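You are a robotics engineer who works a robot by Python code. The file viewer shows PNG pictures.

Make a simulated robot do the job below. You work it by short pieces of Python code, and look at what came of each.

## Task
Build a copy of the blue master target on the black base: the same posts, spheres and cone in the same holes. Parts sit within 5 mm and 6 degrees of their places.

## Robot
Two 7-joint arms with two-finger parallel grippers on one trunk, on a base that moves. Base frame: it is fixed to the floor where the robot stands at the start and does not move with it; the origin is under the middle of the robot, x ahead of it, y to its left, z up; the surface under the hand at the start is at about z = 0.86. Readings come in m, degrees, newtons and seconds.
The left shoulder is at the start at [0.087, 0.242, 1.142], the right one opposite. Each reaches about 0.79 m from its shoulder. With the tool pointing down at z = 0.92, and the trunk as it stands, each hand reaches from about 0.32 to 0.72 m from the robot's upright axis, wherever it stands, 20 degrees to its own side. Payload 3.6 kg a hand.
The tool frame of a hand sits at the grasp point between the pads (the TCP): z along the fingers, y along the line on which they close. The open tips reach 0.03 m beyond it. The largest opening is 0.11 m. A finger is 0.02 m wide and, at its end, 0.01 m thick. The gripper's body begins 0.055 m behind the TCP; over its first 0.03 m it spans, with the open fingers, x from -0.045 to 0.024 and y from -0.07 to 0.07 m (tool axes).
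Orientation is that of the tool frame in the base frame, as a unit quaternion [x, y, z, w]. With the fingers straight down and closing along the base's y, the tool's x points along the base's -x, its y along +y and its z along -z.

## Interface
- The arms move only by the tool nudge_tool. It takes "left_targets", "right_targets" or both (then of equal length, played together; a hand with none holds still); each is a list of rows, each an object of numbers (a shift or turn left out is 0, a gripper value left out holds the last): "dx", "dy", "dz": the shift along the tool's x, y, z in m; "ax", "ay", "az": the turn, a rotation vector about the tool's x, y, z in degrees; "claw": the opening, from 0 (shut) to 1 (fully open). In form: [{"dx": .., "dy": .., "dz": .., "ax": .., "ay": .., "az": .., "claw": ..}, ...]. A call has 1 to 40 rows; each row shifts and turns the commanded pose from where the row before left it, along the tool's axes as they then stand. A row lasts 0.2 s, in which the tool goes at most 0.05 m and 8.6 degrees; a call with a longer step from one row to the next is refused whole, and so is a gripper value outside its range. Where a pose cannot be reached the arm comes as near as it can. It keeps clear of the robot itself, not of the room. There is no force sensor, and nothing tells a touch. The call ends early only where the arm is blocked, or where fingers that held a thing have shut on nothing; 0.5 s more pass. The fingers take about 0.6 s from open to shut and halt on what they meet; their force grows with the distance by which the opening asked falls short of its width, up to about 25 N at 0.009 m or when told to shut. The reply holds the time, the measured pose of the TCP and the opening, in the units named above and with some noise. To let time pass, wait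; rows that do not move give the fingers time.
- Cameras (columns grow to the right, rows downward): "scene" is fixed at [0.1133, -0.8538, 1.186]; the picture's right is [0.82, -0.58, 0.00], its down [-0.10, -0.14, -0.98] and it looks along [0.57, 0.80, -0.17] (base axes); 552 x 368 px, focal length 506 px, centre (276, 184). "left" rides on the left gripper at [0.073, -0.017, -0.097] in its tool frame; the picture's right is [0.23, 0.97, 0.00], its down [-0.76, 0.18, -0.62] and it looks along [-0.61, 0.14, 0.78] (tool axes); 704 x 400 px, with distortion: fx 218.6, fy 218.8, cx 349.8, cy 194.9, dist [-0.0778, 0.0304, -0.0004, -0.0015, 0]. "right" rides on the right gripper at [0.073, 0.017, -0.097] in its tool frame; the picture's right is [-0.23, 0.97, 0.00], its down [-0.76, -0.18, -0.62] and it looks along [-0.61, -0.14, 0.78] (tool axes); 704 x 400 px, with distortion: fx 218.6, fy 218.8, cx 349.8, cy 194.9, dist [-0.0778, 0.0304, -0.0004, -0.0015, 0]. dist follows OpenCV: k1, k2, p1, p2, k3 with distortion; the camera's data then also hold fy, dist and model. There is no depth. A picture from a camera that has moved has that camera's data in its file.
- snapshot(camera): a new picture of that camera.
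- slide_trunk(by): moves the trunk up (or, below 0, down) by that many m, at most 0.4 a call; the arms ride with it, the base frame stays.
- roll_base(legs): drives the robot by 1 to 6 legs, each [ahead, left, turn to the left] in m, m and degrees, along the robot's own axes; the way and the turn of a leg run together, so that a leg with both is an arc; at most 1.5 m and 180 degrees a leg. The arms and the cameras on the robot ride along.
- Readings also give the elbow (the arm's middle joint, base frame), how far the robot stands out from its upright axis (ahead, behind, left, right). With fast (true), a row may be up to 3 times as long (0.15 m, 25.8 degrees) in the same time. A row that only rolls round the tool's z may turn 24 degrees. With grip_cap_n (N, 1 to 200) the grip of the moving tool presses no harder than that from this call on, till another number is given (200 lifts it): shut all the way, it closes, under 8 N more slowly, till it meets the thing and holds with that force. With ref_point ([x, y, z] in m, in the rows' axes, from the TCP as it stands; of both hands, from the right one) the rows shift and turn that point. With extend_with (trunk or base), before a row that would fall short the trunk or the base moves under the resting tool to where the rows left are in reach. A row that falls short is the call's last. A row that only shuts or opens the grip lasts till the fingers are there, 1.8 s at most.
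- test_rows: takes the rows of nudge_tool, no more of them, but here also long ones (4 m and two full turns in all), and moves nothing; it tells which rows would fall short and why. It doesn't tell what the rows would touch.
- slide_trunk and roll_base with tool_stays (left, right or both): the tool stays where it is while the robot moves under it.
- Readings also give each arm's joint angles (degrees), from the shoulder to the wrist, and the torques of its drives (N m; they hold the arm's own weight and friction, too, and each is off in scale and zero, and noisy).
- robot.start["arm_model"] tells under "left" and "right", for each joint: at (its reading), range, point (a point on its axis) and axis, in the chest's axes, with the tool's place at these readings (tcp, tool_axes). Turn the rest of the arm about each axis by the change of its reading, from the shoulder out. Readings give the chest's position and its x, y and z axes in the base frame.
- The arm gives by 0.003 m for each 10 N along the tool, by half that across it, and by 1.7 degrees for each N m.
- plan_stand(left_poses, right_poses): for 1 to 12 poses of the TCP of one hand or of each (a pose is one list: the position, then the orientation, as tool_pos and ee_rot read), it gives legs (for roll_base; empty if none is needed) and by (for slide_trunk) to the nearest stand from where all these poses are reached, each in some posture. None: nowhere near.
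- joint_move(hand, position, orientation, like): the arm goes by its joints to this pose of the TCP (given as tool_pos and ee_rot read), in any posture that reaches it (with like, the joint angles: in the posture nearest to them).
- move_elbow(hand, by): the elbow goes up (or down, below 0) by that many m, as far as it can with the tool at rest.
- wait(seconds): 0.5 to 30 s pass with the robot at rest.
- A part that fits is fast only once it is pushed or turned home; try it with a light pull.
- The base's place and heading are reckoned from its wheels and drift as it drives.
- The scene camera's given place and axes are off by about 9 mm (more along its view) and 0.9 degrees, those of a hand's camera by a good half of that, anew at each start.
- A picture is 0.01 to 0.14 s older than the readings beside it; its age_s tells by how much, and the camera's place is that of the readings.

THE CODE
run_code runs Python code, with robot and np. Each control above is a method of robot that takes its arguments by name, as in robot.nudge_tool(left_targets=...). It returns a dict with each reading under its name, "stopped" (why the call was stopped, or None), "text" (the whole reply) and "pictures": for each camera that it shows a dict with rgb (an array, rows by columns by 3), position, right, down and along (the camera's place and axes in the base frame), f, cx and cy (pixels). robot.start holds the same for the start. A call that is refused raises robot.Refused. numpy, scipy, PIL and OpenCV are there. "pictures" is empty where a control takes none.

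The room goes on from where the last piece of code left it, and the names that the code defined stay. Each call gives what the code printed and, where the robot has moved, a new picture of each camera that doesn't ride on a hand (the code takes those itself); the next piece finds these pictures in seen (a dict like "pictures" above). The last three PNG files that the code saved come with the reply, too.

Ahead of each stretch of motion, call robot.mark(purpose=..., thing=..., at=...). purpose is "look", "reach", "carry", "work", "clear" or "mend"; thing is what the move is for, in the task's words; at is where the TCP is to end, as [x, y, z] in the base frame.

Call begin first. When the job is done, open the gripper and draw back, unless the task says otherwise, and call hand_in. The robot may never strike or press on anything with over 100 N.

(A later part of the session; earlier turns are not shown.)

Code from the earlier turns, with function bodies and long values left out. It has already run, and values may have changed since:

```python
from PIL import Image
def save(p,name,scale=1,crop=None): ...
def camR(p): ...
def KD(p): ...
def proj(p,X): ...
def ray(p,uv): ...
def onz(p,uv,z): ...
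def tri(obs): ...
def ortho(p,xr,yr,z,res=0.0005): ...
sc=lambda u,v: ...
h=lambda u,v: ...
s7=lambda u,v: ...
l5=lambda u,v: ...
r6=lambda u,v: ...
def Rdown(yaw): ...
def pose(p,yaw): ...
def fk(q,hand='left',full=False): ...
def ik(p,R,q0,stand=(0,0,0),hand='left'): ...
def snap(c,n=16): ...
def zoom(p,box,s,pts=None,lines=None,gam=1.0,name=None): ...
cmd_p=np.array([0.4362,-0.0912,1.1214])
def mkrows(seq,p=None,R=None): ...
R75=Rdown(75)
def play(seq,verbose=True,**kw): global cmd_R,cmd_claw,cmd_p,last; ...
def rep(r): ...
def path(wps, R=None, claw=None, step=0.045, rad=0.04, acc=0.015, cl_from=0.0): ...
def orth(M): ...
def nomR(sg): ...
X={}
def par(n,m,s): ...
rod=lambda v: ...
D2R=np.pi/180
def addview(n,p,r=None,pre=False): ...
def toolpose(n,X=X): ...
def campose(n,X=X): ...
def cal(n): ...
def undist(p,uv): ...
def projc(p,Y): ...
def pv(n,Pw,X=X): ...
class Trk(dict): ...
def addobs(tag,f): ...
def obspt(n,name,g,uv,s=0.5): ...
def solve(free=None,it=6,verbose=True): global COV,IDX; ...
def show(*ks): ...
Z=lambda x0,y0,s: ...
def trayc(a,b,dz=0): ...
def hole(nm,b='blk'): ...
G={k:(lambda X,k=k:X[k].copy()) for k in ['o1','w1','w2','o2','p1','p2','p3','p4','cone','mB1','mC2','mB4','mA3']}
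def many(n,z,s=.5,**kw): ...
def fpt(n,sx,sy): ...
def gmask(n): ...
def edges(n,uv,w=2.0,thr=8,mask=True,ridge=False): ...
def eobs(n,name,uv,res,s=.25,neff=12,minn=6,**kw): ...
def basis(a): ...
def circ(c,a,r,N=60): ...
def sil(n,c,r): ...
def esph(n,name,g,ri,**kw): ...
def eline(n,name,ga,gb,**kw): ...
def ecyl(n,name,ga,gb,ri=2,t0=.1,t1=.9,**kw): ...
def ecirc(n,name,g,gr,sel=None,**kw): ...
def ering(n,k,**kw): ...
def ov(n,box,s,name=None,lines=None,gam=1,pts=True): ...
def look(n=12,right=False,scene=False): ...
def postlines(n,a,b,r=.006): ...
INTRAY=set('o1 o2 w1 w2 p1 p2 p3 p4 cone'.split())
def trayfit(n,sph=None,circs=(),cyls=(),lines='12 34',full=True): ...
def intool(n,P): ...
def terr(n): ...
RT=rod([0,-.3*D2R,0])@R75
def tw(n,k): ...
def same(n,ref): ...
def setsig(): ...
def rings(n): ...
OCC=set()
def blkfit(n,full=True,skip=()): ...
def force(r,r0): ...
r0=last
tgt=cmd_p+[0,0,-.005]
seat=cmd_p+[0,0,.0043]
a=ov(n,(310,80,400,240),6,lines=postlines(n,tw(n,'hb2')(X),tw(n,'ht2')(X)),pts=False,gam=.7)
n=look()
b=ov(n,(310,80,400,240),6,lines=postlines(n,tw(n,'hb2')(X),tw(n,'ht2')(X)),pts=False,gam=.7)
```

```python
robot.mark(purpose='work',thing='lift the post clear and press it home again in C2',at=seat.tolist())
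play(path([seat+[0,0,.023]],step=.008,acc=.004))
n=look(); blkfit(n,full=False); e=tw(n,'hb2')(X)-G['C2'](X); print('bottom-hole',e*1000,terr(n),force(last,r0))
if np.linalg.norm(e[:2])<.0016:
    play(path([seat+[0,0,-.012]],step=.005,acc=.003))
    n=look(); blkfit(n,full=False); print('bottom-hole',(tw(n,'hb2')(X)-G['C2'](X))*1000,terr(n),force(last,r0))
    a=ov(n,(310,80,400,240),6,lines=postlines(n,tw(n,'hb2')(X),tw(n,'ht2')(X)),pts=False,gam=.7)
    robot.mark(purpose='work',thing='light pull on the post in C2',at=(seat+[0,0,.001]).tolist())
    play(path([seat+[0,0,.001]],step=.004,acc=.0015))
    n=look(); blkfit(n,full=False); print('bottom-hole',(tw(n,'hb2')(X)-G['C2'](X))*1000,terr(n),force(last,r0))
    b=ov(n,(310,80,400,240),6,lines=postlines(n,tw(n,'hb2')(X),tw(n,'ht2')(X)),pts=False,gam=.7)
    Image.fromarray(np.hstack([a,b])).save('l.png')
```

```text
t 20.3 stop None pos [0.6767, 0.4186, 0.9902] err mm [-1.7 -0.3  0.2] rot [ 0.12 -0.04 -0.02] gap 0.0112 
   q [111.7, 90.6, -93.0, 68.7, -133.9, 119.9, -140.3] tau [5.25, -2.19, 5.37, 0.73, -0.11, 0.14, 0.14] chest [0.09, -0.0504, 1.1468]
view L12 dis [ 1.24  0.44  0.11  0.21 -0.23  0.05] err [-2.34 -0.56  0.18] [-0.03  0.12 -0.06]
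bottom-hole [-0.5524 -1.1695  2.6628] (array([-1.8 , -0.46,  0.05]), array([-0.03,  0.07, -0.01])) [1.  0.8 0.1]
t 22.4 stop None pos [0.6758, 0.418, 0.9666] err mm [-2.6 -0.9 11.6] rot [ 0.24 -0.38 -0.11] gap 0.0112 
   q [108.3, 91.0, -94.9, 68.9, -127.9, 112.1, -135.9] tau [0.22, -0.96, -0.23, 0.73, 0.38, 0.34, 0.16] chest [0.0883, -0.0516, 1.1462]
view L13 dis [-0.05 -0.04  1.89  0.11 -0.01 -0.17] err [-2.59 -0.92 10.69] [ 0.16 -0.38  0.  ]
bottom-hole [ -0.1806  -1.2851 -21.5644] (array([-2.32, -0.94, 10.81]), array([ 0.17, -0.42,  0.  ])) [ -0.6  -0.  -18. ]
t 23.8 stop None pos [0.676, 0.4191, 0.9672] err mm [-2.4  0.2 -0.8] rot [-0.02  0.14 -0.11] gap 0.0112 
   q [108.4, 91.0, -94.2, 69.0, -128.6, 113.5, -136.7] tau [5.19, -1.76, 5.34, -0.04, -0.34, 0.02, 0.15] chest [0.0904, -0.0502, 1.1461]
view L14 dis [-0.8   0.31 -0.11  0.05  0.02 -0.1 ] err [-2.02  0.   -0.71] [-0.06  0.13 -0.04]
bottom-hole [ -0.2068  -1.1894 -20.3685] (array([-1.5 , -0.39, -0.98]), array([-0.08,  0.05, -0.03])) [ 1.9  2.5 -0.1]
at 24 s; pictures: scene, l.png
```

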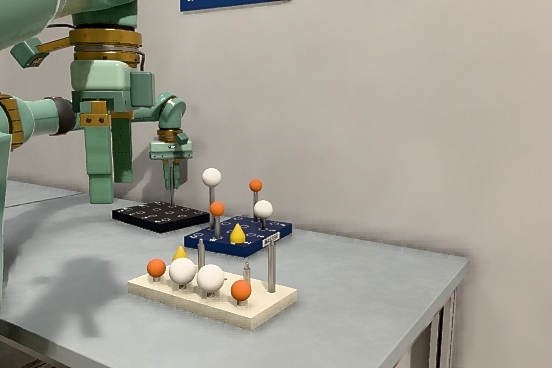

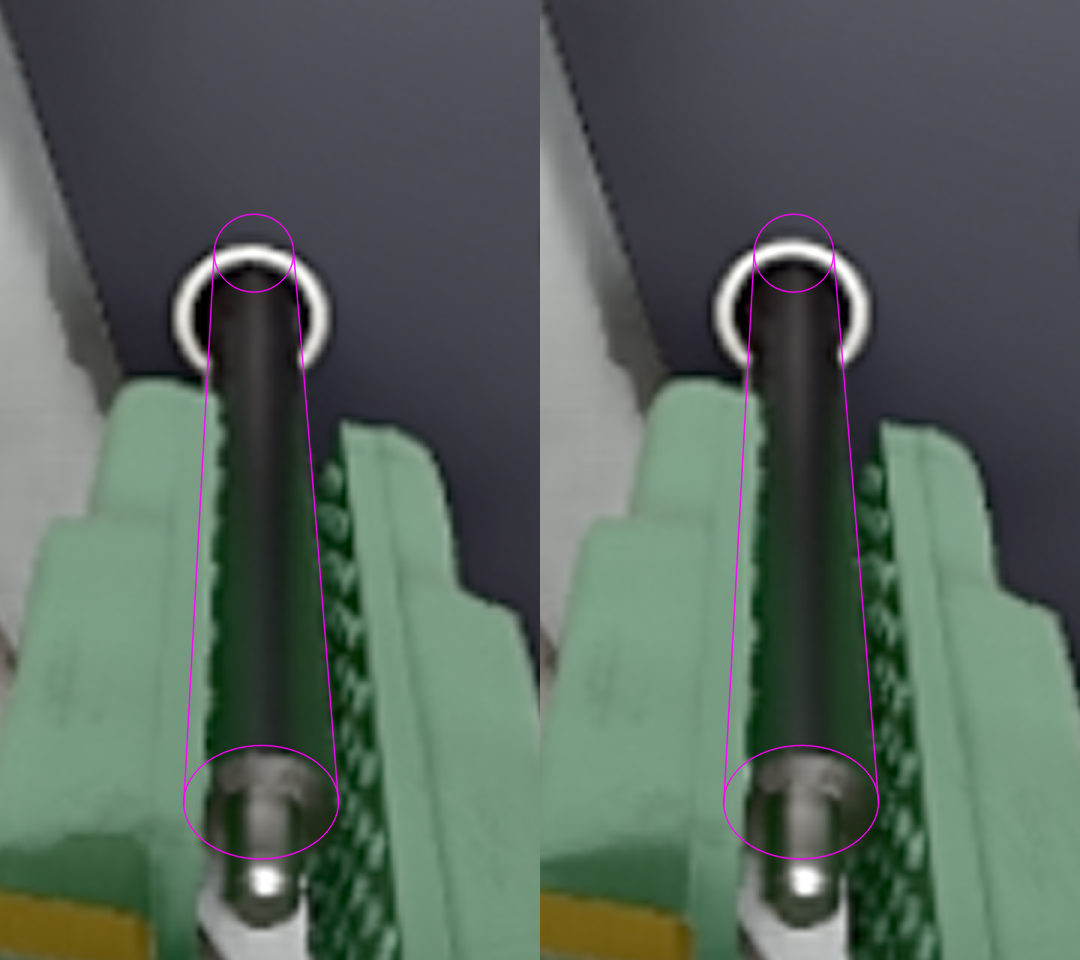

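```python
robot.mark(purpose='clear',thing='longest post in C2',at=[cmd_p[0],cmd_p[1],1.05])
p=seat+[0,.0005,-.002]
play([(p,RT,0.0),(p,RT,0.36)])
n=look(); OCC.add('C2'); blkfit(n,full=False)
par('tC2',G['C2'](X)+[0,0,.1],[.003,.003,.002]); G['tC2']=lambda X:X['tC2'].copy()
ov(n,(300,80,420,250),6,'l0.png',lines=postlines(n,G['C2'](X),X['tC2']),pts=False,gam=.7)
nC2=n
play(path([(cmd_p[0],cmd_p[1],1.05)],step=.03,acc=.012))
n=look(); blkfit(n,full=False)
ov(n,(290,40,420,220),6,'l1.png',lines=postlines(n,G['C2'](X),X['tC2']),pts=False,gam=.7)
OFF=np.array([.002,0,-.0006])
tgt=X['p4']+[0,0,.05]+OFF
robot.mark(purpose='reach',thing='75 mm post in the tray',at=tgt.tolist())
play(path([(0.56,0.18,1.08),(tgt[0],tgt[1],1.04),tgt],rad=.06,acc=.012))
n=look(); trayfit(n,circs=['p3','p4'],cyls=['p4'],lines='12 34 23')
print(intool(n,X['p4'])*1000,terr(n))
ov(n,(260,0,500,250),4,'l.png',lines=postlines(n,G['p4b'](X),X['p4']));
```

```text
t 24.5 stop None pos [0.6761, 0.4198, 0.9646] err mm [-2.3  0.4 -0.4] rot [-0.02  0.14 -0.11] gap 0.0394 
   q [108.0, 91.0, -94.5, 68.9, -128.0, 112.7, -136.3] tau [5.22, -1.49, 5.08, 0.6, -0.16, 0.12, 0.1] chest [0.0903, -0.0501, 1.1462]
view L15 dis [-0.92 -0.23 -0.39  0.14 -0.06 -0.06] err [-1.86  0.48 -0.17] [-0.12  0.18 -0.07]
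t 26.0 stop None pos [0.6775, 0.419, 1.0483] err mm [-0.9 -0.4 -1.7] rot [-0.11  0.07 -0.11] gap 0.0394 
   q [114.5, 87.8, -84.3, 65.2, -149.8, 137.4, -153.0] tau [5.19, -3.51, 4.75, 0.94, -0.22, 0.18, 0.14] chest [0.0903, -0.0503, 1.1462]
view L16 dis [ 0.16 -0.46  0.98  0.04  0.06 -0.06] err [-1.   -0.21 -2.19] [-0.14  0.03 -0.08]
t 30.3 stop None pos [0.5644, -0.2316, 1.0077] err mm [-1.8  1.   0.6] rot [-0.02  0.14 -0.11] gap 0.0394 
   q [104.2, 14.1, -84.4, 72.2, -129.8, 119.8, -59.7] tau [12.67, 0.66, 5.58, 0.63, -0.27, 0.05, 0.14] chest [0.091, -0.0519, 1.1438]
view L17 dis [-0.32  1.49  0.47  0.04  0.08 -0.16] err [-1.6   0.29  0.34] [-0.05  0.08 -0.  ]
rms 0.319561745273697 8301
[ 0.7408  0.1167 50.0855] (array([-1.61,  0.77,  0.58]), array([-0.06,  0.11, -0.03]))
at 30 s; pictures: scene, l0.png, l1.png, l.png
```

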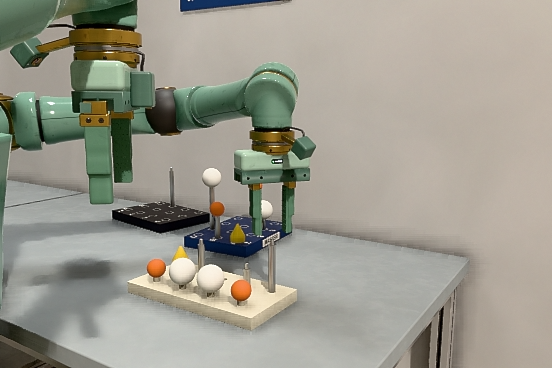

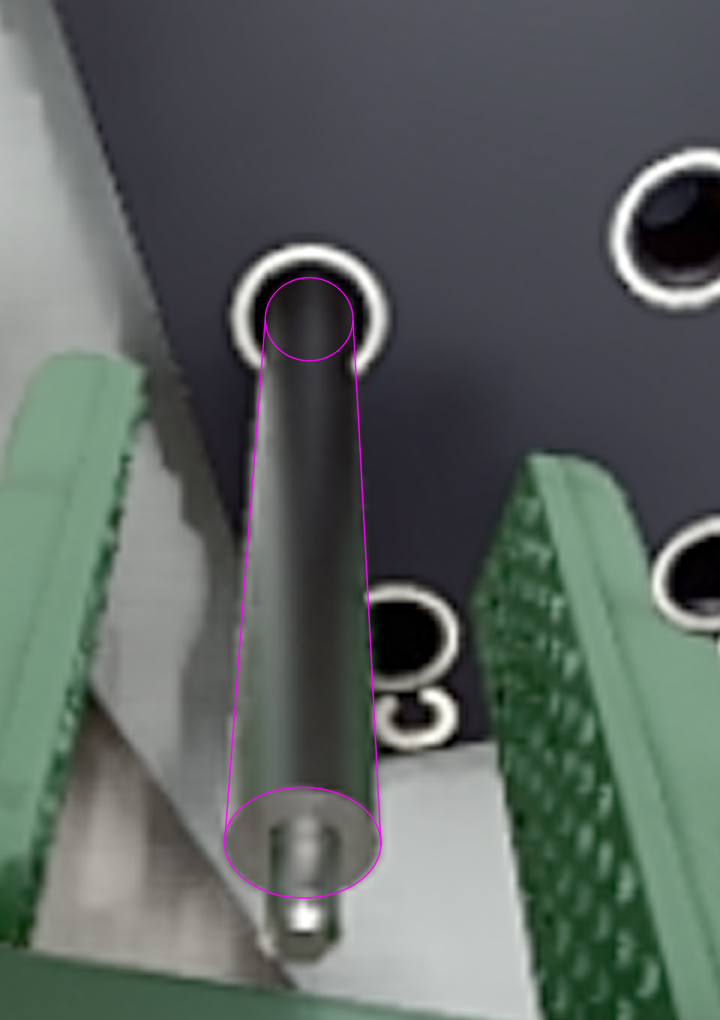

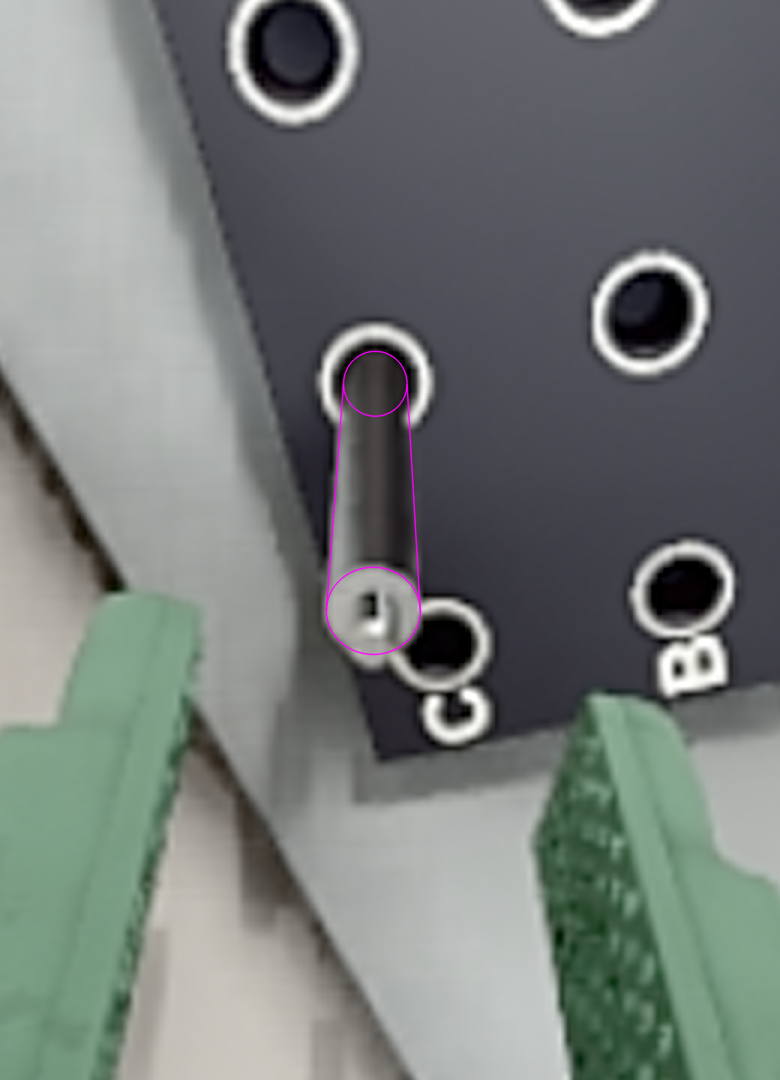

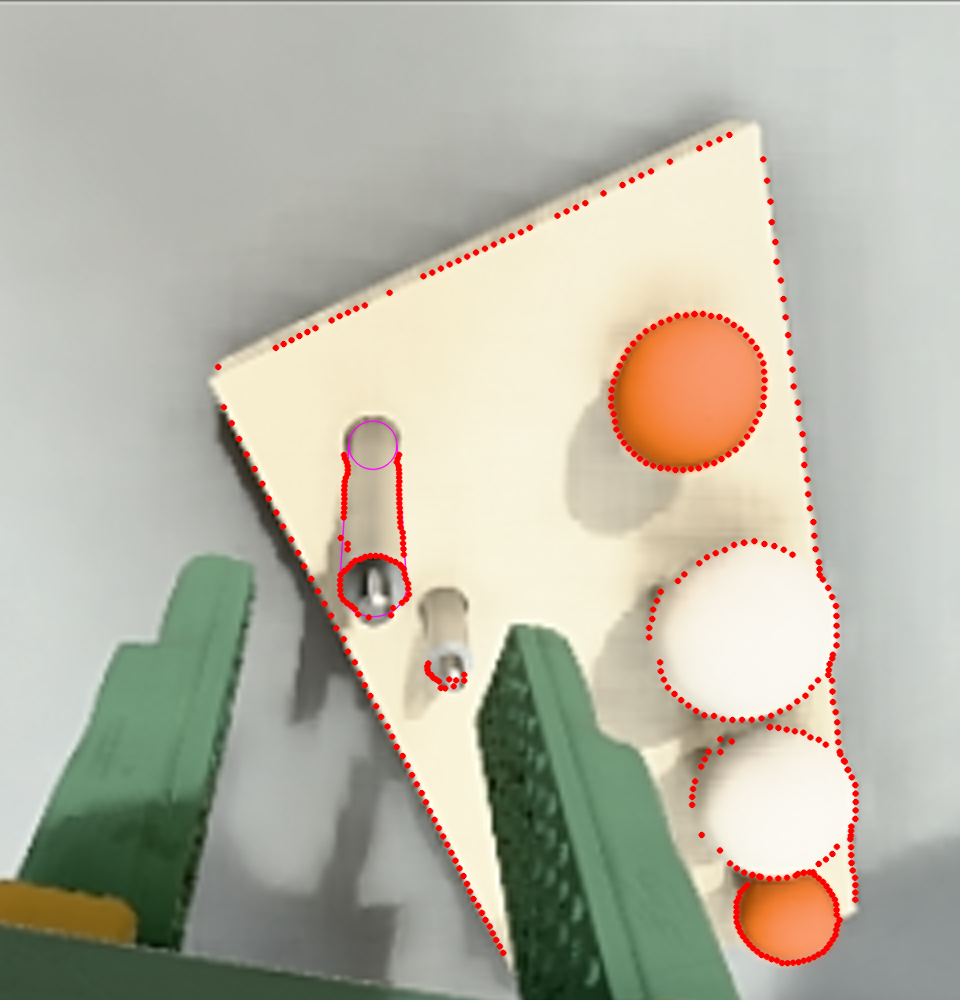

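```python
for m in ['L15','L16']: ecirc(m,'tC2',G['tC2'],lambda X:X['rad'][2],w=1.5,neff=6)
solve(it=2); print((X['tC2']-G['C2'](X))*1000)
def grab(P,n,dz,drift=(.0006,-.0002,0)):
    tgt=cmd_p+(P+[0,0,dz]-toolpose(n)[0])+drift
    return tgt,path([np.r_[tgt[:2],cmd_p[2]-.012],tgt],step=.022,acc=.008,rad=.01)
tgt,seq=grab(X['p4'],n,-.018)
robot.mark(purpose='reach',thing='75 mm post in the tray',at=tgt.tolist())
play(seq+[(tgt,RT,0.0)])
n=look(); trayfit(n,lines='12 34',full=False); print(intool(n,X['p4'])*1000,intool(n,G['p4b'](X)-[0,0,.016])*1000,terr(n))
ov(n,(260,0,500,250),4,'l.png',lines=postlines(n,G['p4b'](X),X['p4']));
```

```text
rms 0.32081660696634906 8366
[  0.0247  -0.3623 100.5884]
t 32.2 stop None pos [0.5642, -0.2343, 0.938] err mm [-2.4 -0.8 -0.9] rot [ 0.    0.3  -0.11] gap 0.0108 
   q [96.6, 14.2, -85.5, 72.8, -131.9, 112.5, -55.6] tau [13.02, 0.01, 5.45, 0.81, -0.21, 0.11, 0.17] chest [0.0909, -0.0518, 1.1438]
view L18 dis [-1.25 -0.   -0.1   0.01  0.16 -0.27] err [-1.8  -0.77 -0.85] [-0.01  0.19  0.07]
[ -1.1336   0.5402 -19.168 ] [-1.0673  0.7078 75.3781] (array([-1.93, -0.31, -0.59]), array([0.01, 0.19, 0.01]))
at 32 s; pictures: scene, l.png
```

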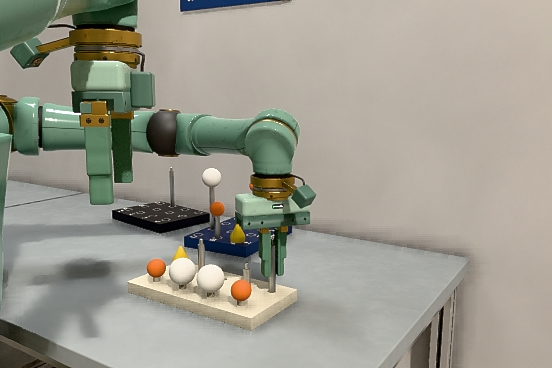

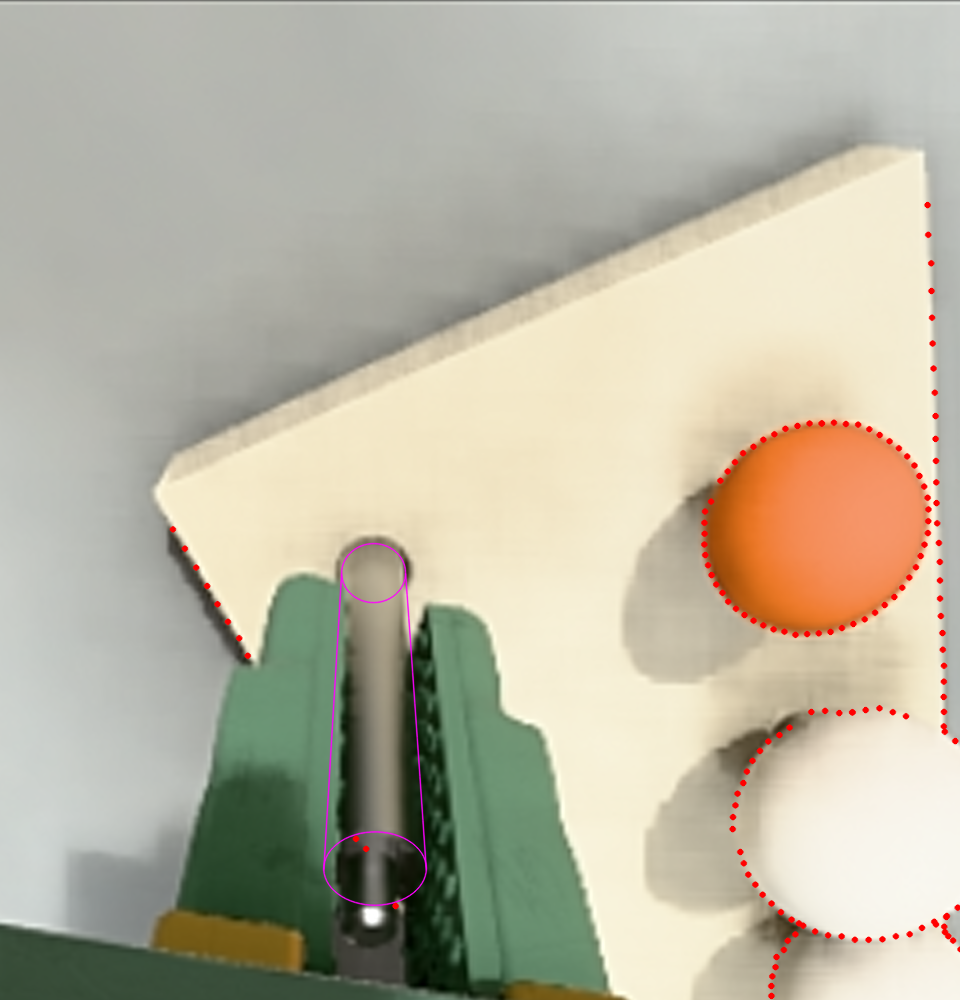

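```python
def sethold(k,n):
    b=intool(n,G[k+'b'](X)-[0,0,.016]); t=intool(n,X[k]); b[1]=t[1]=-.0001
    par('hb'+k[1],b,[.0007,.0005,.0007]); par('ht'+k[1],t,[.0007,.0005,.0007]); INTRAY.discard(k)
sethold('p4',n)
def pstat(n,i,H,name='l.png',box=(290,40,440,240)):
    e=tw(n,'hb'+i)(X)-G[H](X); print('bottom-hole',e*1000,terr(n))
    ov(n,box,5,name,lines=postlines(n,tw(n,'hb'+i)(X),tw(n,'ht'+i)(X))+rings(n),pts=False,gam=.7); return e
OFFB=np.array([.0013,-.0003,0])
tgt=G['B4'](X)-R75@X['hb4']+[0,0,.008]+OFFB
robot.mark(purpose='carry',thing='75 mm post to hole B4',at=tgt.tolist())
play(path([(cmd_p[0],cmd_p[1],1.045),(0.555,0.0,1.045),(0.57,0.2,1.04),(tgt[0],tgt[1],1.02),tgt],rad=.05,acc=.008))
n=look(); blkfit(n); e=pstat(n,'4','B4')
```

```text
t 36.7 stop None pos [0.6517, 0.2994, 0.9681] err mm [-1.1  0.9 -0.4] rot [-0.02  0.14 -0.11] gap 0.0108 
   q [101.8, 90.8, -88.1, 93.2, -127.2, 113.4, -112.1] tau [5.69, -0.09, 6.09, 0.25, -0.15, 0.18, 0.06] chest [0.0904, -0.0516, 1.1462]
view L19 dis [-0.02 -0.82  1.   -0.09  0.08 -0.01] err [-1.13  1.32 -0.9 ] [ 0.04  0.08 -0.11]
rms 0.32007751324164935 8769
bottom-hole [-0.3282 -0.0481  6.8223] (array([-1.86,  0.34, -1.16]), array([ 0.  ,  0.1 , -0.09]))
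at 37 s; pictures: scene, l.png
```

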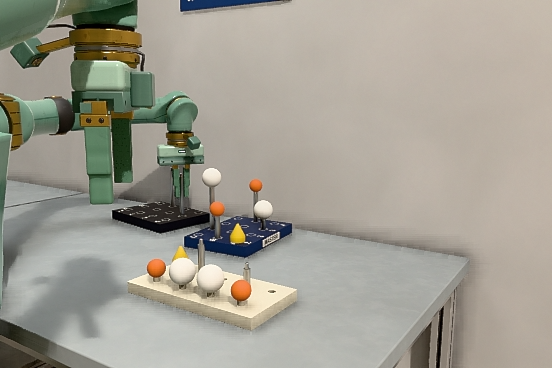

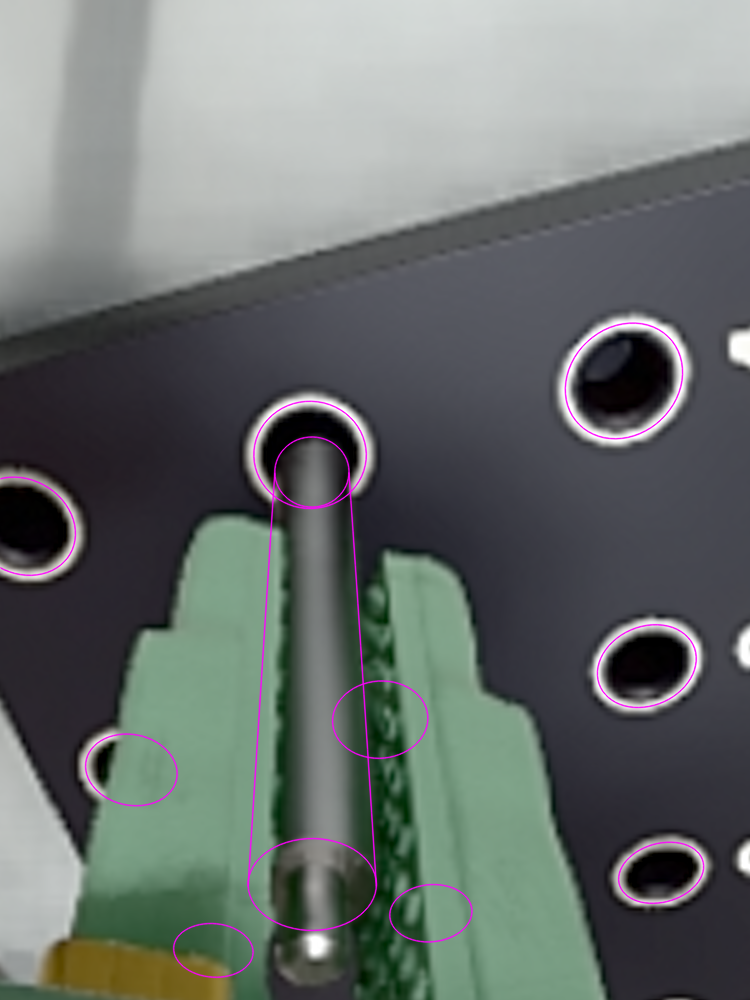

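```python
def insert(e,depth,thing,over=.005,step=.005):
    global seat,r0
    r0=last; seat=cmd_p-e+[0,0,-depth]
    robot.mark(purpose='work',thing=thing,at=seat.tolist())
    play(path([np.r_[seat[:2],cmd_p[2]-.003],seat-[0,0,over]],step=step,acc=.003,rad=.002))
insert(e,.020,'press 75 mm post home in B4')
n=look(); blkfit(n,full=False); e=pstat(n,'4','B4'); print(force(last,r0))
```

```text
t 38.5 stop None pos [0.6507, 0.2994, 0.9408] err mm [-2.5  0.9  4.1] rot [ 0.17 -0.29  0.05] gap 0.0108 
   q [98.7, 90.9, -90.1, 93.4, -124.0, 105.9, -108.2] tau [3.17, 0.68, 3.53, 1.07, 0.47, 0.4, 0.16] chest [0.0895, -0.0505, 1.1455]
view L20 dis [-0.71  0.78  0.32  0.05 -0.11 -0.02] err [-2.11  0.47  3.96] [ 0.13 -0.22  0.06]
bottom-hole [  0.1682   0.0318 -20.3604] (array([-2.06,  0.24,  3.47]), array([ 0.1 , -0.18, -0.03]))
[-4.4 -0.  -5.5]
at 38 s; pictures: scene, l.png
```

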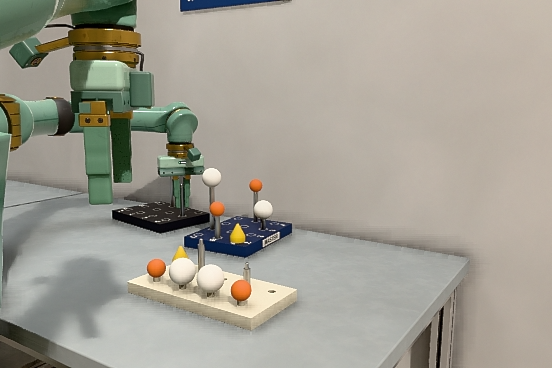

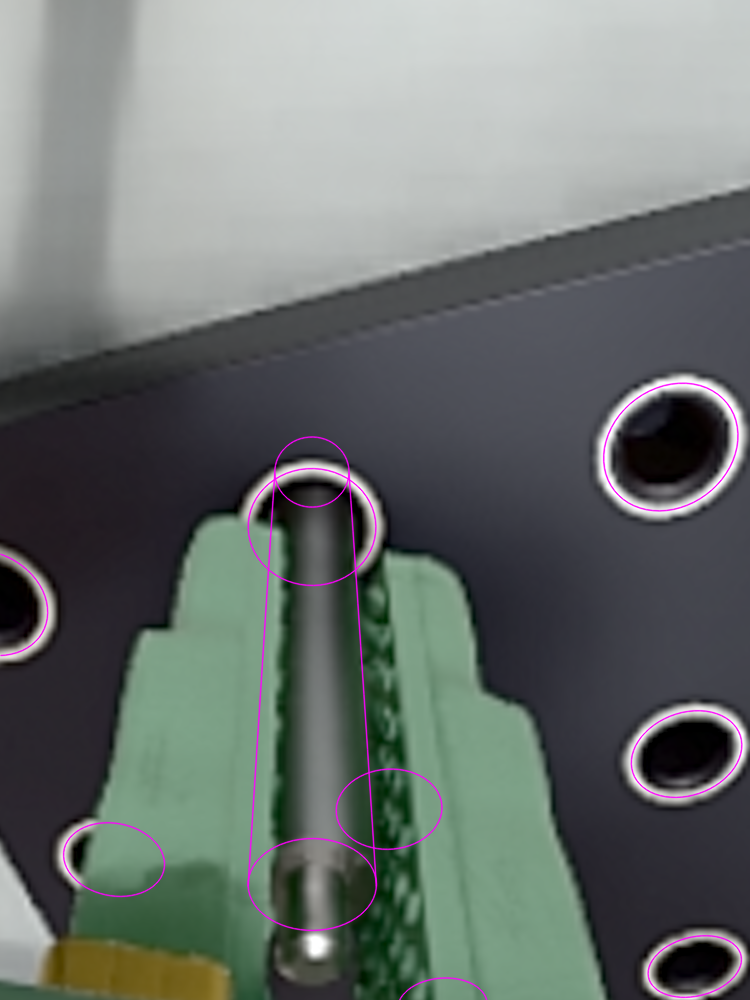

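```python
def release(thing,claw,zup):
    robot.mark(purpose='clear',thing=thing,at=[float(cmd_p[0]),float(cmd_p[1]),zup])
    p=seat-[0,0,.0005]
    play([(p,RT,0.0),(p,RT,claw)],verbose=False)
    n0=look()
    play(path([(cmd_p[0],cmd_p[1],zup)],step=.03,acc=.012),verbose=False)
    return n0,look()
def posttop(H,hh,ns):
    k='t'+H; par(k,G[H](X)+[0,0,hh],[.003,.003,.002]); G[k]=lambda X:X[k].copy(); OCC.add(H)
    for m in ns: blkfit(m,full=False)
    for w in (3,1.5):
        for m in ns: ecirc(m,k,G[k],lambda X:X['rad'][2],w=w,neff=6)
        solve(free=[k],verbose=False)
    solve(it=2); print(k,(X[k]-G[H](X))*1000)
    Image.fromarray(np.hstack([ov(m,(300,80,420,250),5,lines=postlines(m,G[H](X),X[k]),pts=False,gam=.7) for m in ns])).save('l0.png')
ns=release('75 mm post in B4',.36,1.02); posttop('B4',.075,ns)
tgt=X['p1']+[0,0,.052]+OFF
robot.mark(purpose='reach',thing='50 mm post in the tray',at=tgt.tolist())
play(path([(0.56,0.2,1.04),(tgt[0],tgt[1],1.015),tgt],rad=.06,acc=.012))
n=look(); trayfit(n,circs=['p3','p1'],cyls=['p1'],lines='12 34 41')
print(intool(n,X['p1'])*1000,terr(n))
ov(n,(260,0,500,250),4,'l.png',lines=postlines(n,G['p1b'](X),X['p1']));
```

```text
view L21 dis [ 0.11  0.89 -0.32  0.02 -0.06 -0.06] err [-2.72  0.92  0.08] [-0.29  0.13  0.09]
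view L22 dis [ 1.38  1.26 -0.05  0.    0.01  0.1 ] err [-3.05 -0.77 -0.28] [-0.28  0.08 -0.03]
rms 0.3219964058270278 9510
tB4 [-0.2039 -0.5951 75.7678]
t 43.8 stop None pos [0.5091, -0.0943, 0.9848] err mm [-1.3 -0.4  0.6] rot [0.07 0.21 0.05] gap 0.0394 
   q [97.1, 39.9, -79.3, 112.8, -131.9, 122.5, -47.0] tau [10.3, 0.6, 5.62, 0.66, -0.15, 0.12, 0.13] chest [0.0904, -0.0506, 1.1454]
view L23 dis [ 0.36 -0.91 -0.03 -0.1   0.03  0.01] err [-1.46  0.07  0.58] [0.14 0.18 0.04]
rms 0.32150724432915817 9810
[-0.3336  0.3505 51.5006] (array([-1.86, -0.47,  0.16]), array([0.15, 0.23, 0.04]))
at 44 s; pictures: scene, l0.png, l.png
```

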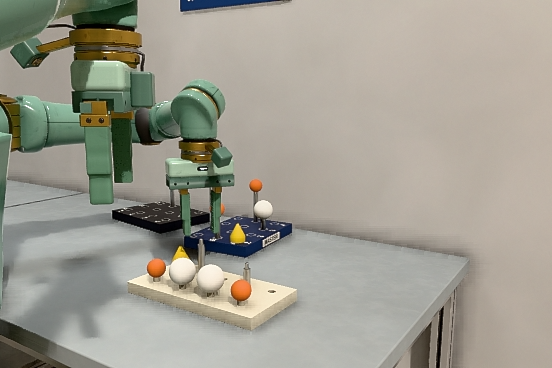

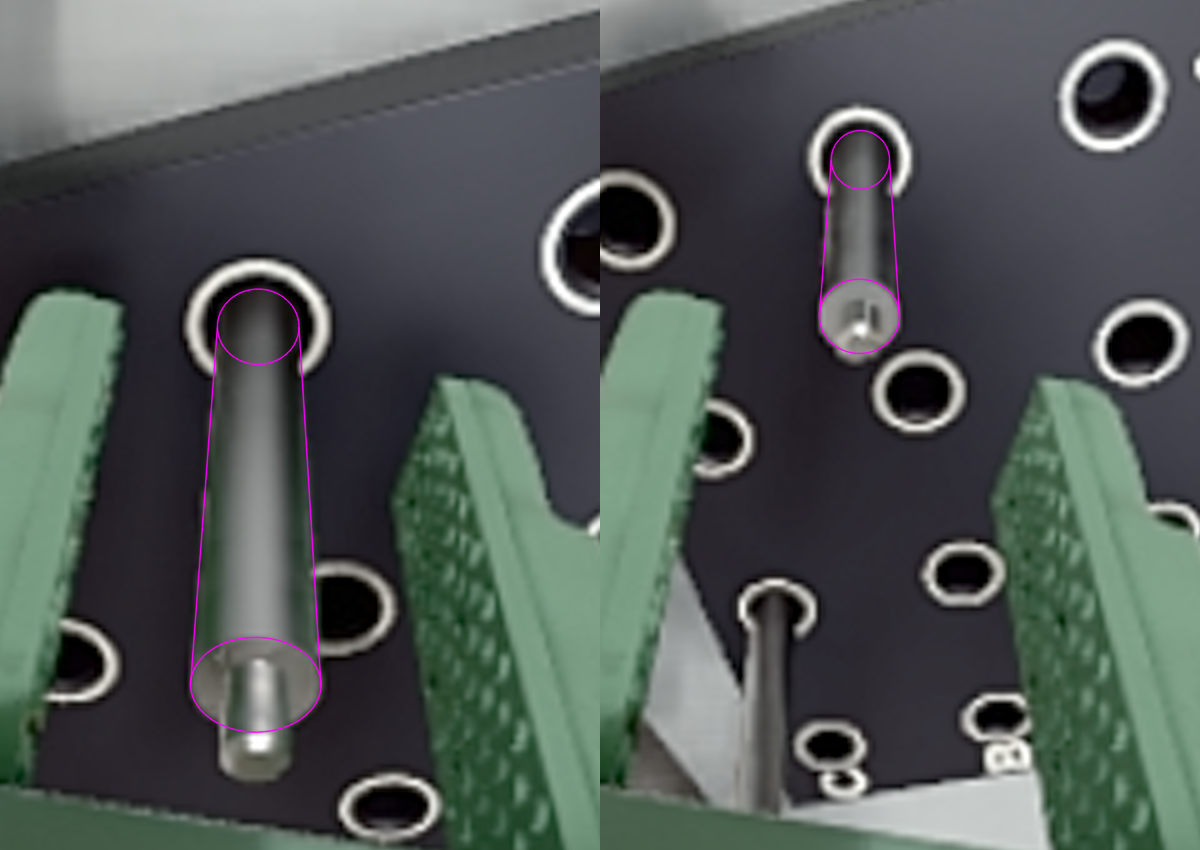

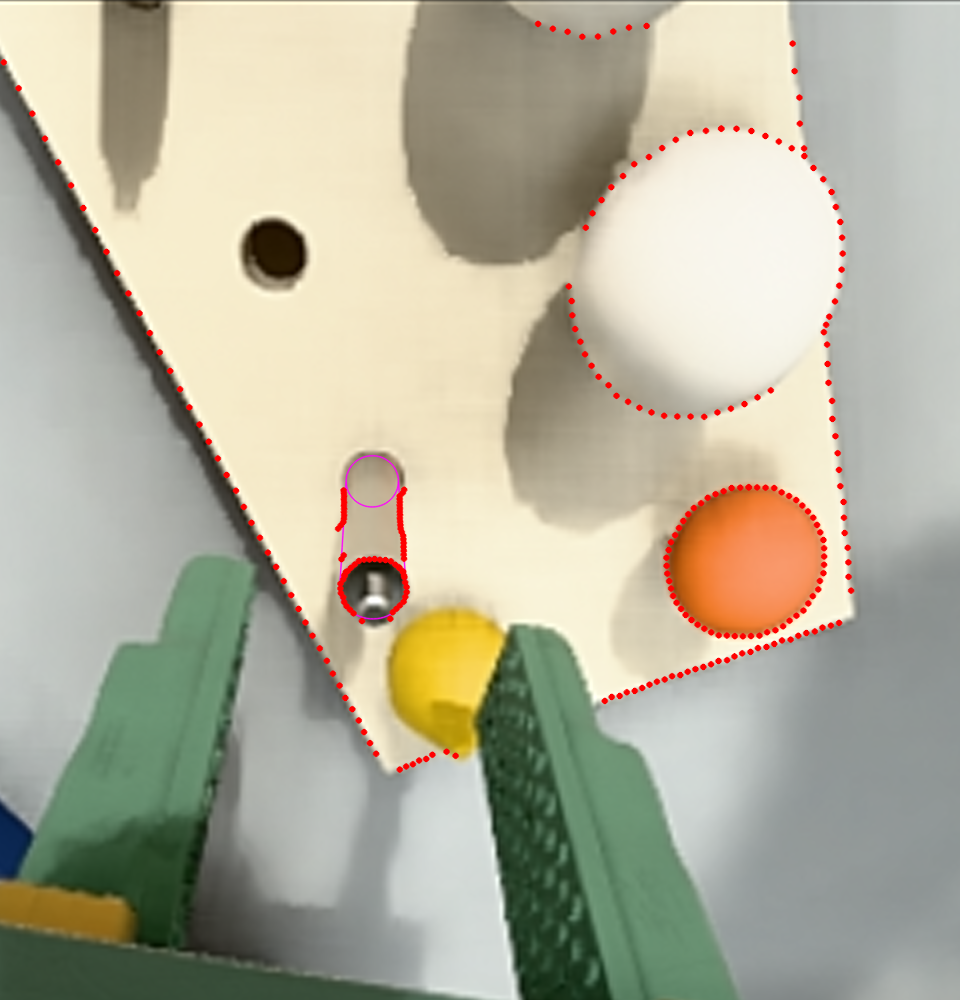

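```python
c=cal(n); p_,R_=toolpose(n)
for uv in [(320,430),(1073,546)]:
    d=R_.T@ray(c,h(*uv)); o=intool(n,c['position']); print('body corner',o+d*(-.055-o[2])/d[2])
print('C2 from B1 in tool axes',R75.T@(G['C2'](X)-G['B1'](X)),'B4 from A3',R75.T@(G['B4'](X)-G['A3'](X)),'C2 from A3',R75.T@(G['C2'](X)-G['A3'](X)))
tgt,seq=grab(X['p1'],n,.004,drift=(.0004,.0002,0))
robot.mark(purpose='reach',thing='50 mm post in the tray',at=tgt.tolist())
play(seq+[(tgt,RT,0.0)])
n=look(); trayfit(n,lines='12 34 41',full=False); print(intool(n,X['p1'])*1000,intool(n,G['p1b'](X)-[0,0,.016])*1000,terr(n))
ov(n,(260,0,500,250),4,'l.png',lines=postlines(n,G['p1b'](X),X['p1']));
```

```text
body corner [ 0.0222 -0.055  -0.055 ]
body corner [ 0.0224  0.056  -0.055 ]
C2 from B1 in tool axes [ 0.0252 -0.0721  0.    ] B4 from A3 [ 0.0252 -0.0721  0.    ] C2 from A3 [-0.0981 -0.0658  0.    ]
t 45.4 stop None pos [0.5069, -0.0933, 0.9373] err mm [-3.7 -0.1  0.6] rot [0.07 0.21 0.05] gap 0.0108 
   q [91.3, 40.3, -81.2, 113.3, -135.0, 117.2, -44.3] tau [10.16, 0.81, 5.36, 0.8, -0.16, 0.13, 0.12] chest [0.0904, -0.0505, 1.1454]
view L24 dis [ 0.16  1.43  0.17 -0.03 -0.04  0.1 ] err [-3.78 -0.84  0.48] [ 0.09  0.23 -0.02]
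[-0.0573 -0.7796  4.2617] [ 0.103  -0.7098 74.5429] (array([-3.04, -0.53,  0.42]), array([ 0.11,  0.21, -0.04]))
at 45 s; pictures: scene, l.png
```

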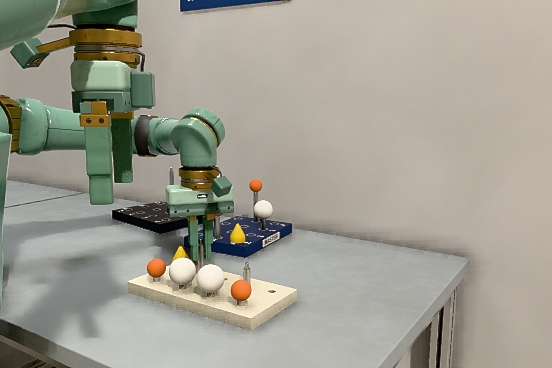

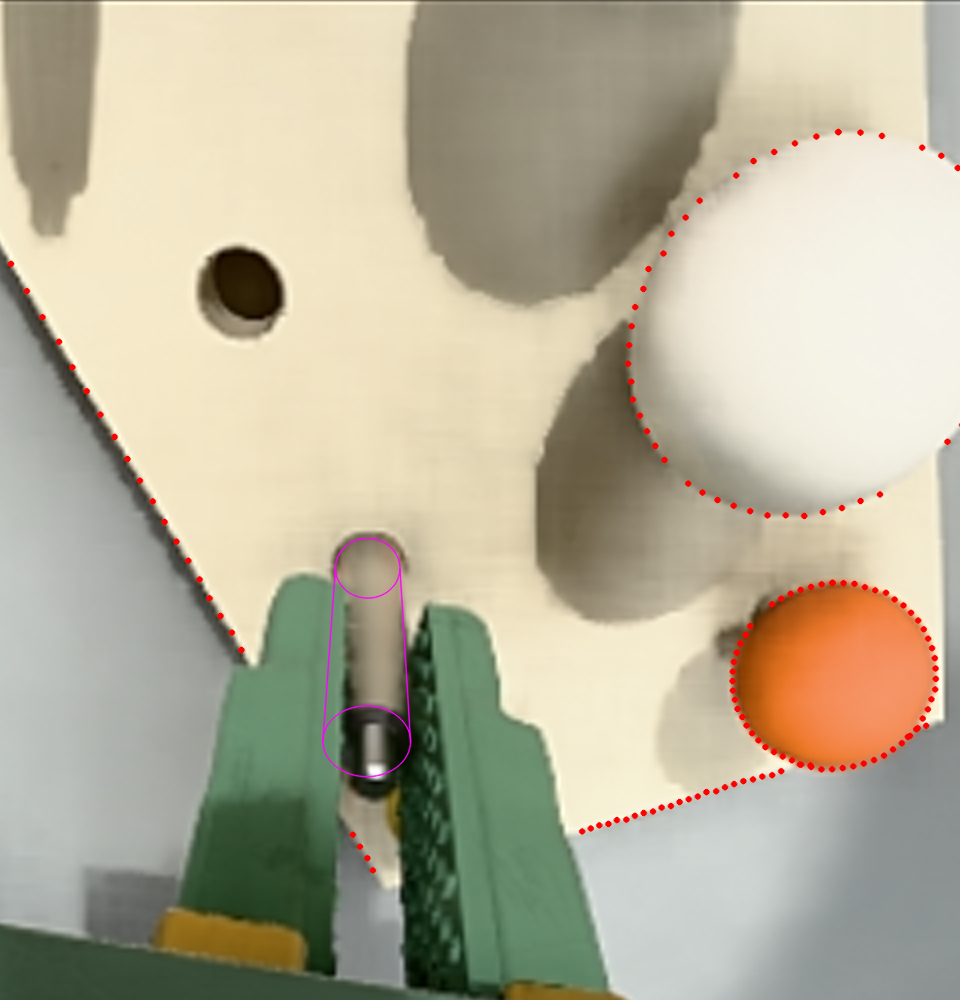

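```python
sethold('p1',n)
OFFB=np.array([.0016,-.0003,.0005])
tgt=G['B1'](X)-R75@X['hb1']+[0,0,.007]+OFFB
robot.mark(purpose='carry',thing='50 mm post to hole B1',at=tgt.tolist())
play(path([(cmd_p[0],cmd_p[1],1.035),(0.55,0.25,1.035),(tgt[0],tgt[1],1.015),tgt],rad=.045,acc=.008))
n=look(); blkfit(n); e=pstat(n,'1','B1')
```

```text
t 49.8 stop None pos [0.6138, 0.4634, 0.9677] err mm [-2.3 -0.1  0.5] rot [0.05 0.05 0.05] gap 0.0108 
   q [99.5, 103.6, -86.1, 78.9, -127.4, 113.1, -139.1] tau [2.15, 1.38, 5.95, 0.63, -0.14, 0.22, 0.17] chest [0.0906, -0.0502, 1.145]
view L25 dis [ 0.22  1.06  0.77  0.03 -0.2   0.14] err [-2.36 -0.59  0.13] [ 0.03  0.19 -0.05]
rms 0.3201186732401551 10202
bottom-hole [-0.3493 -0.9133  7.4658] (array([-2.13, -0.64, -0.04]), array([ 0.03,  0.17, -0.07]))
at 50 s; pictures: scene, l.png
```

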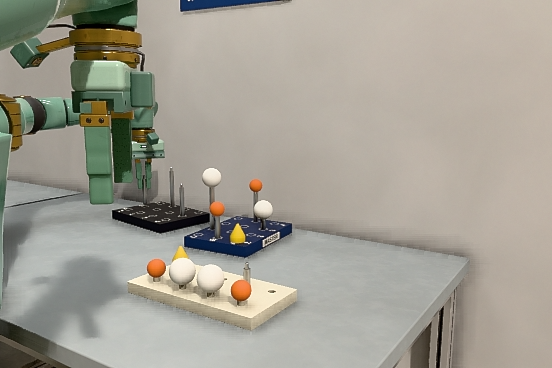

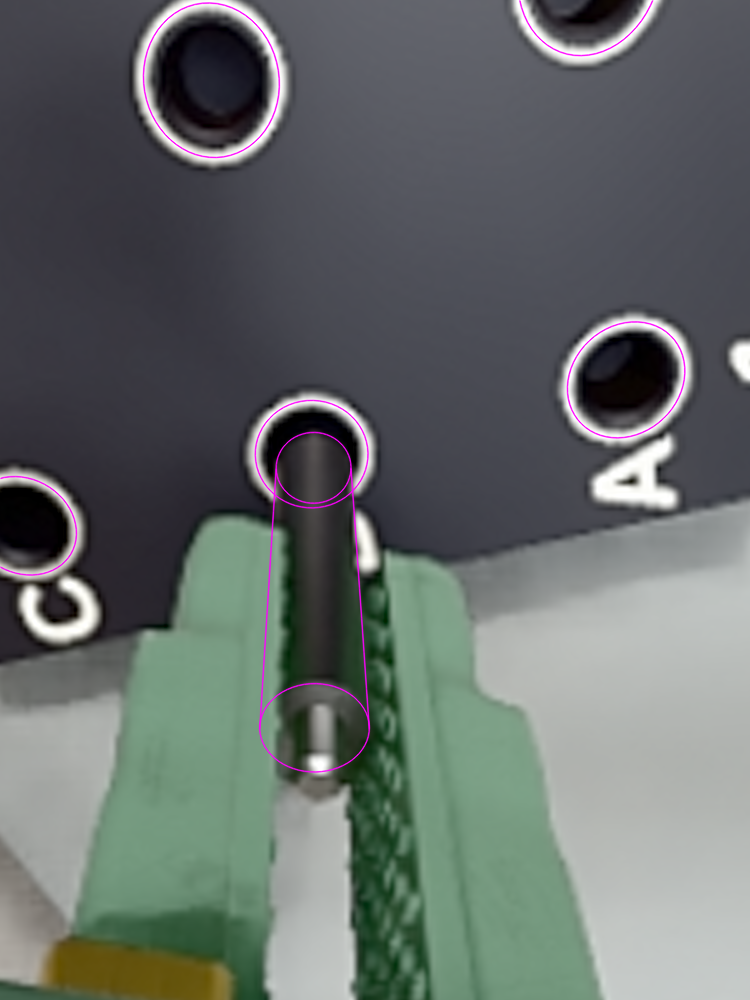

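```python
insert(e,.020,'press 50 mm post home in B1')
n=look(); blkfit(n,full=False); e=pstat(n,'1','B1'); print(force(last,r0))
```

```text
t 51.6 stop None pos [0.6143, 0.4641, 0.9389] err mm [-2.1 -0.3  4.2] rot [0.05 0.05 0.05] gap 0.0108 
   q [99.5, 103.6, -91.6, 78.4, -122.4, 105.3, -135.6] tau [1.13, 0.45, 3.57, 0.44, -0.28, 0.17, 0.18] chest [0.0902, -0.0526, 1.1455]
view L26 dis [-0.49 -0.63 -0.1  -0.02  0.02  0.01] err [-1.86  0.04  4.23] [0.06 0.03 0.04]
bottom-hole [  0.0669   0.4767 -20.6341] (array([-2.25, -0.19,  4.33]), array([0.05, 0.03, 0.02]))
[ 2.6  0.1 -8.7]
at 52 s; pictures: scene, l.png
```

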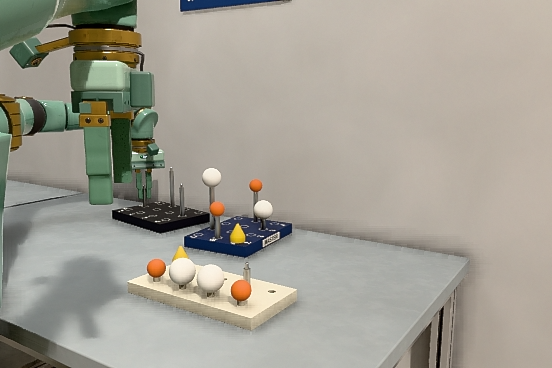

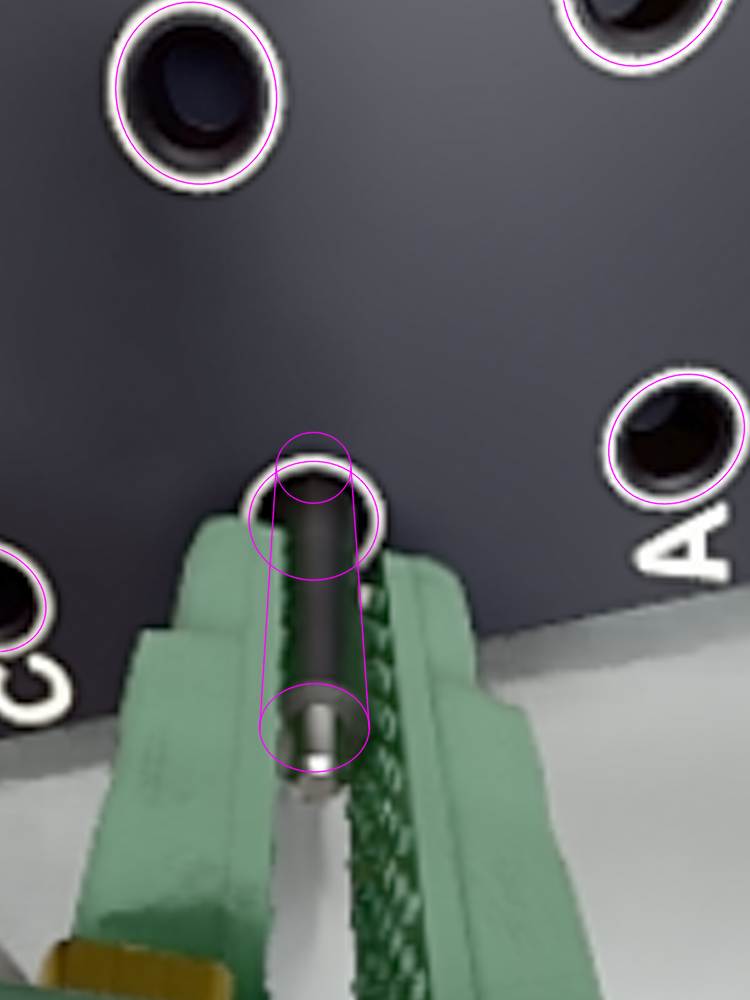

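```python
ns=release('50 mm post in B1',.36,.995); posttop('B1',.05,ns)
OFF=np.array([.0022,0,-.0003])
tgt=X['p3']+[0,0,.05]+OFF
robot.mark(purpose='reach',thing='short post in the tray',at=tgt.tolist())
play(path([(0.55,0.28,1.025),(tgt[0],tgt[1],0.995),tgt],rad=.06,acc=.012))
n=look(); trayfit(n,circs=['p3'],lines='12 34')
print(intool(n,X['p3'])*1000,terr(n))
ov(n,(260,0,500,250),4,'l.png',lines=postlines(n,G['p3b'](X),X['p3']));
```

```text
view L27 dis [-0.82  0.95  0.87  0.05  0.16 -0.08] err [-1.79  1.05 -0.15] [0.03 0.1  0.1 ]
view L28 dis [-1.07  0.37 -0.72  0.04 -0.01  0.03] err [-0.37  0.84  0.76] [0.02 0.05 0.02]
rms 0.31886272385778874 10901
tB1 [-0.0593 -0.1994 50.6483]
t 58.0 stop None pos [0.5446, -0.1871, 0.9572] err mm [-3.3 -0.5 -0.1] rot [0.14 0.12 0.05] gap 0.0398 
   q [98.0, 23.5, -85.0, 88.8, -131.1, 115.1, -50.4] tau [11.57, 0.94, 5.74, 0.69, -0.3, 0.08, 0.17] chest [0.091, -0.0523, 1.1455]
view L29 dis [-0.46  0.64 -1.01 -0.01  0.13  0.02] err [-3.08 -0.85  0.44] [0.14 0.03 0.03]
rms 0.3188839930361856 11218
[-0.8674 -0.4829 49.7444] (array([-3.17, -0.78,  0.08]), array([ 0.08, -0.  ,  0.03]))
at 58 s; pictures: scene, l0.png, l.png
```

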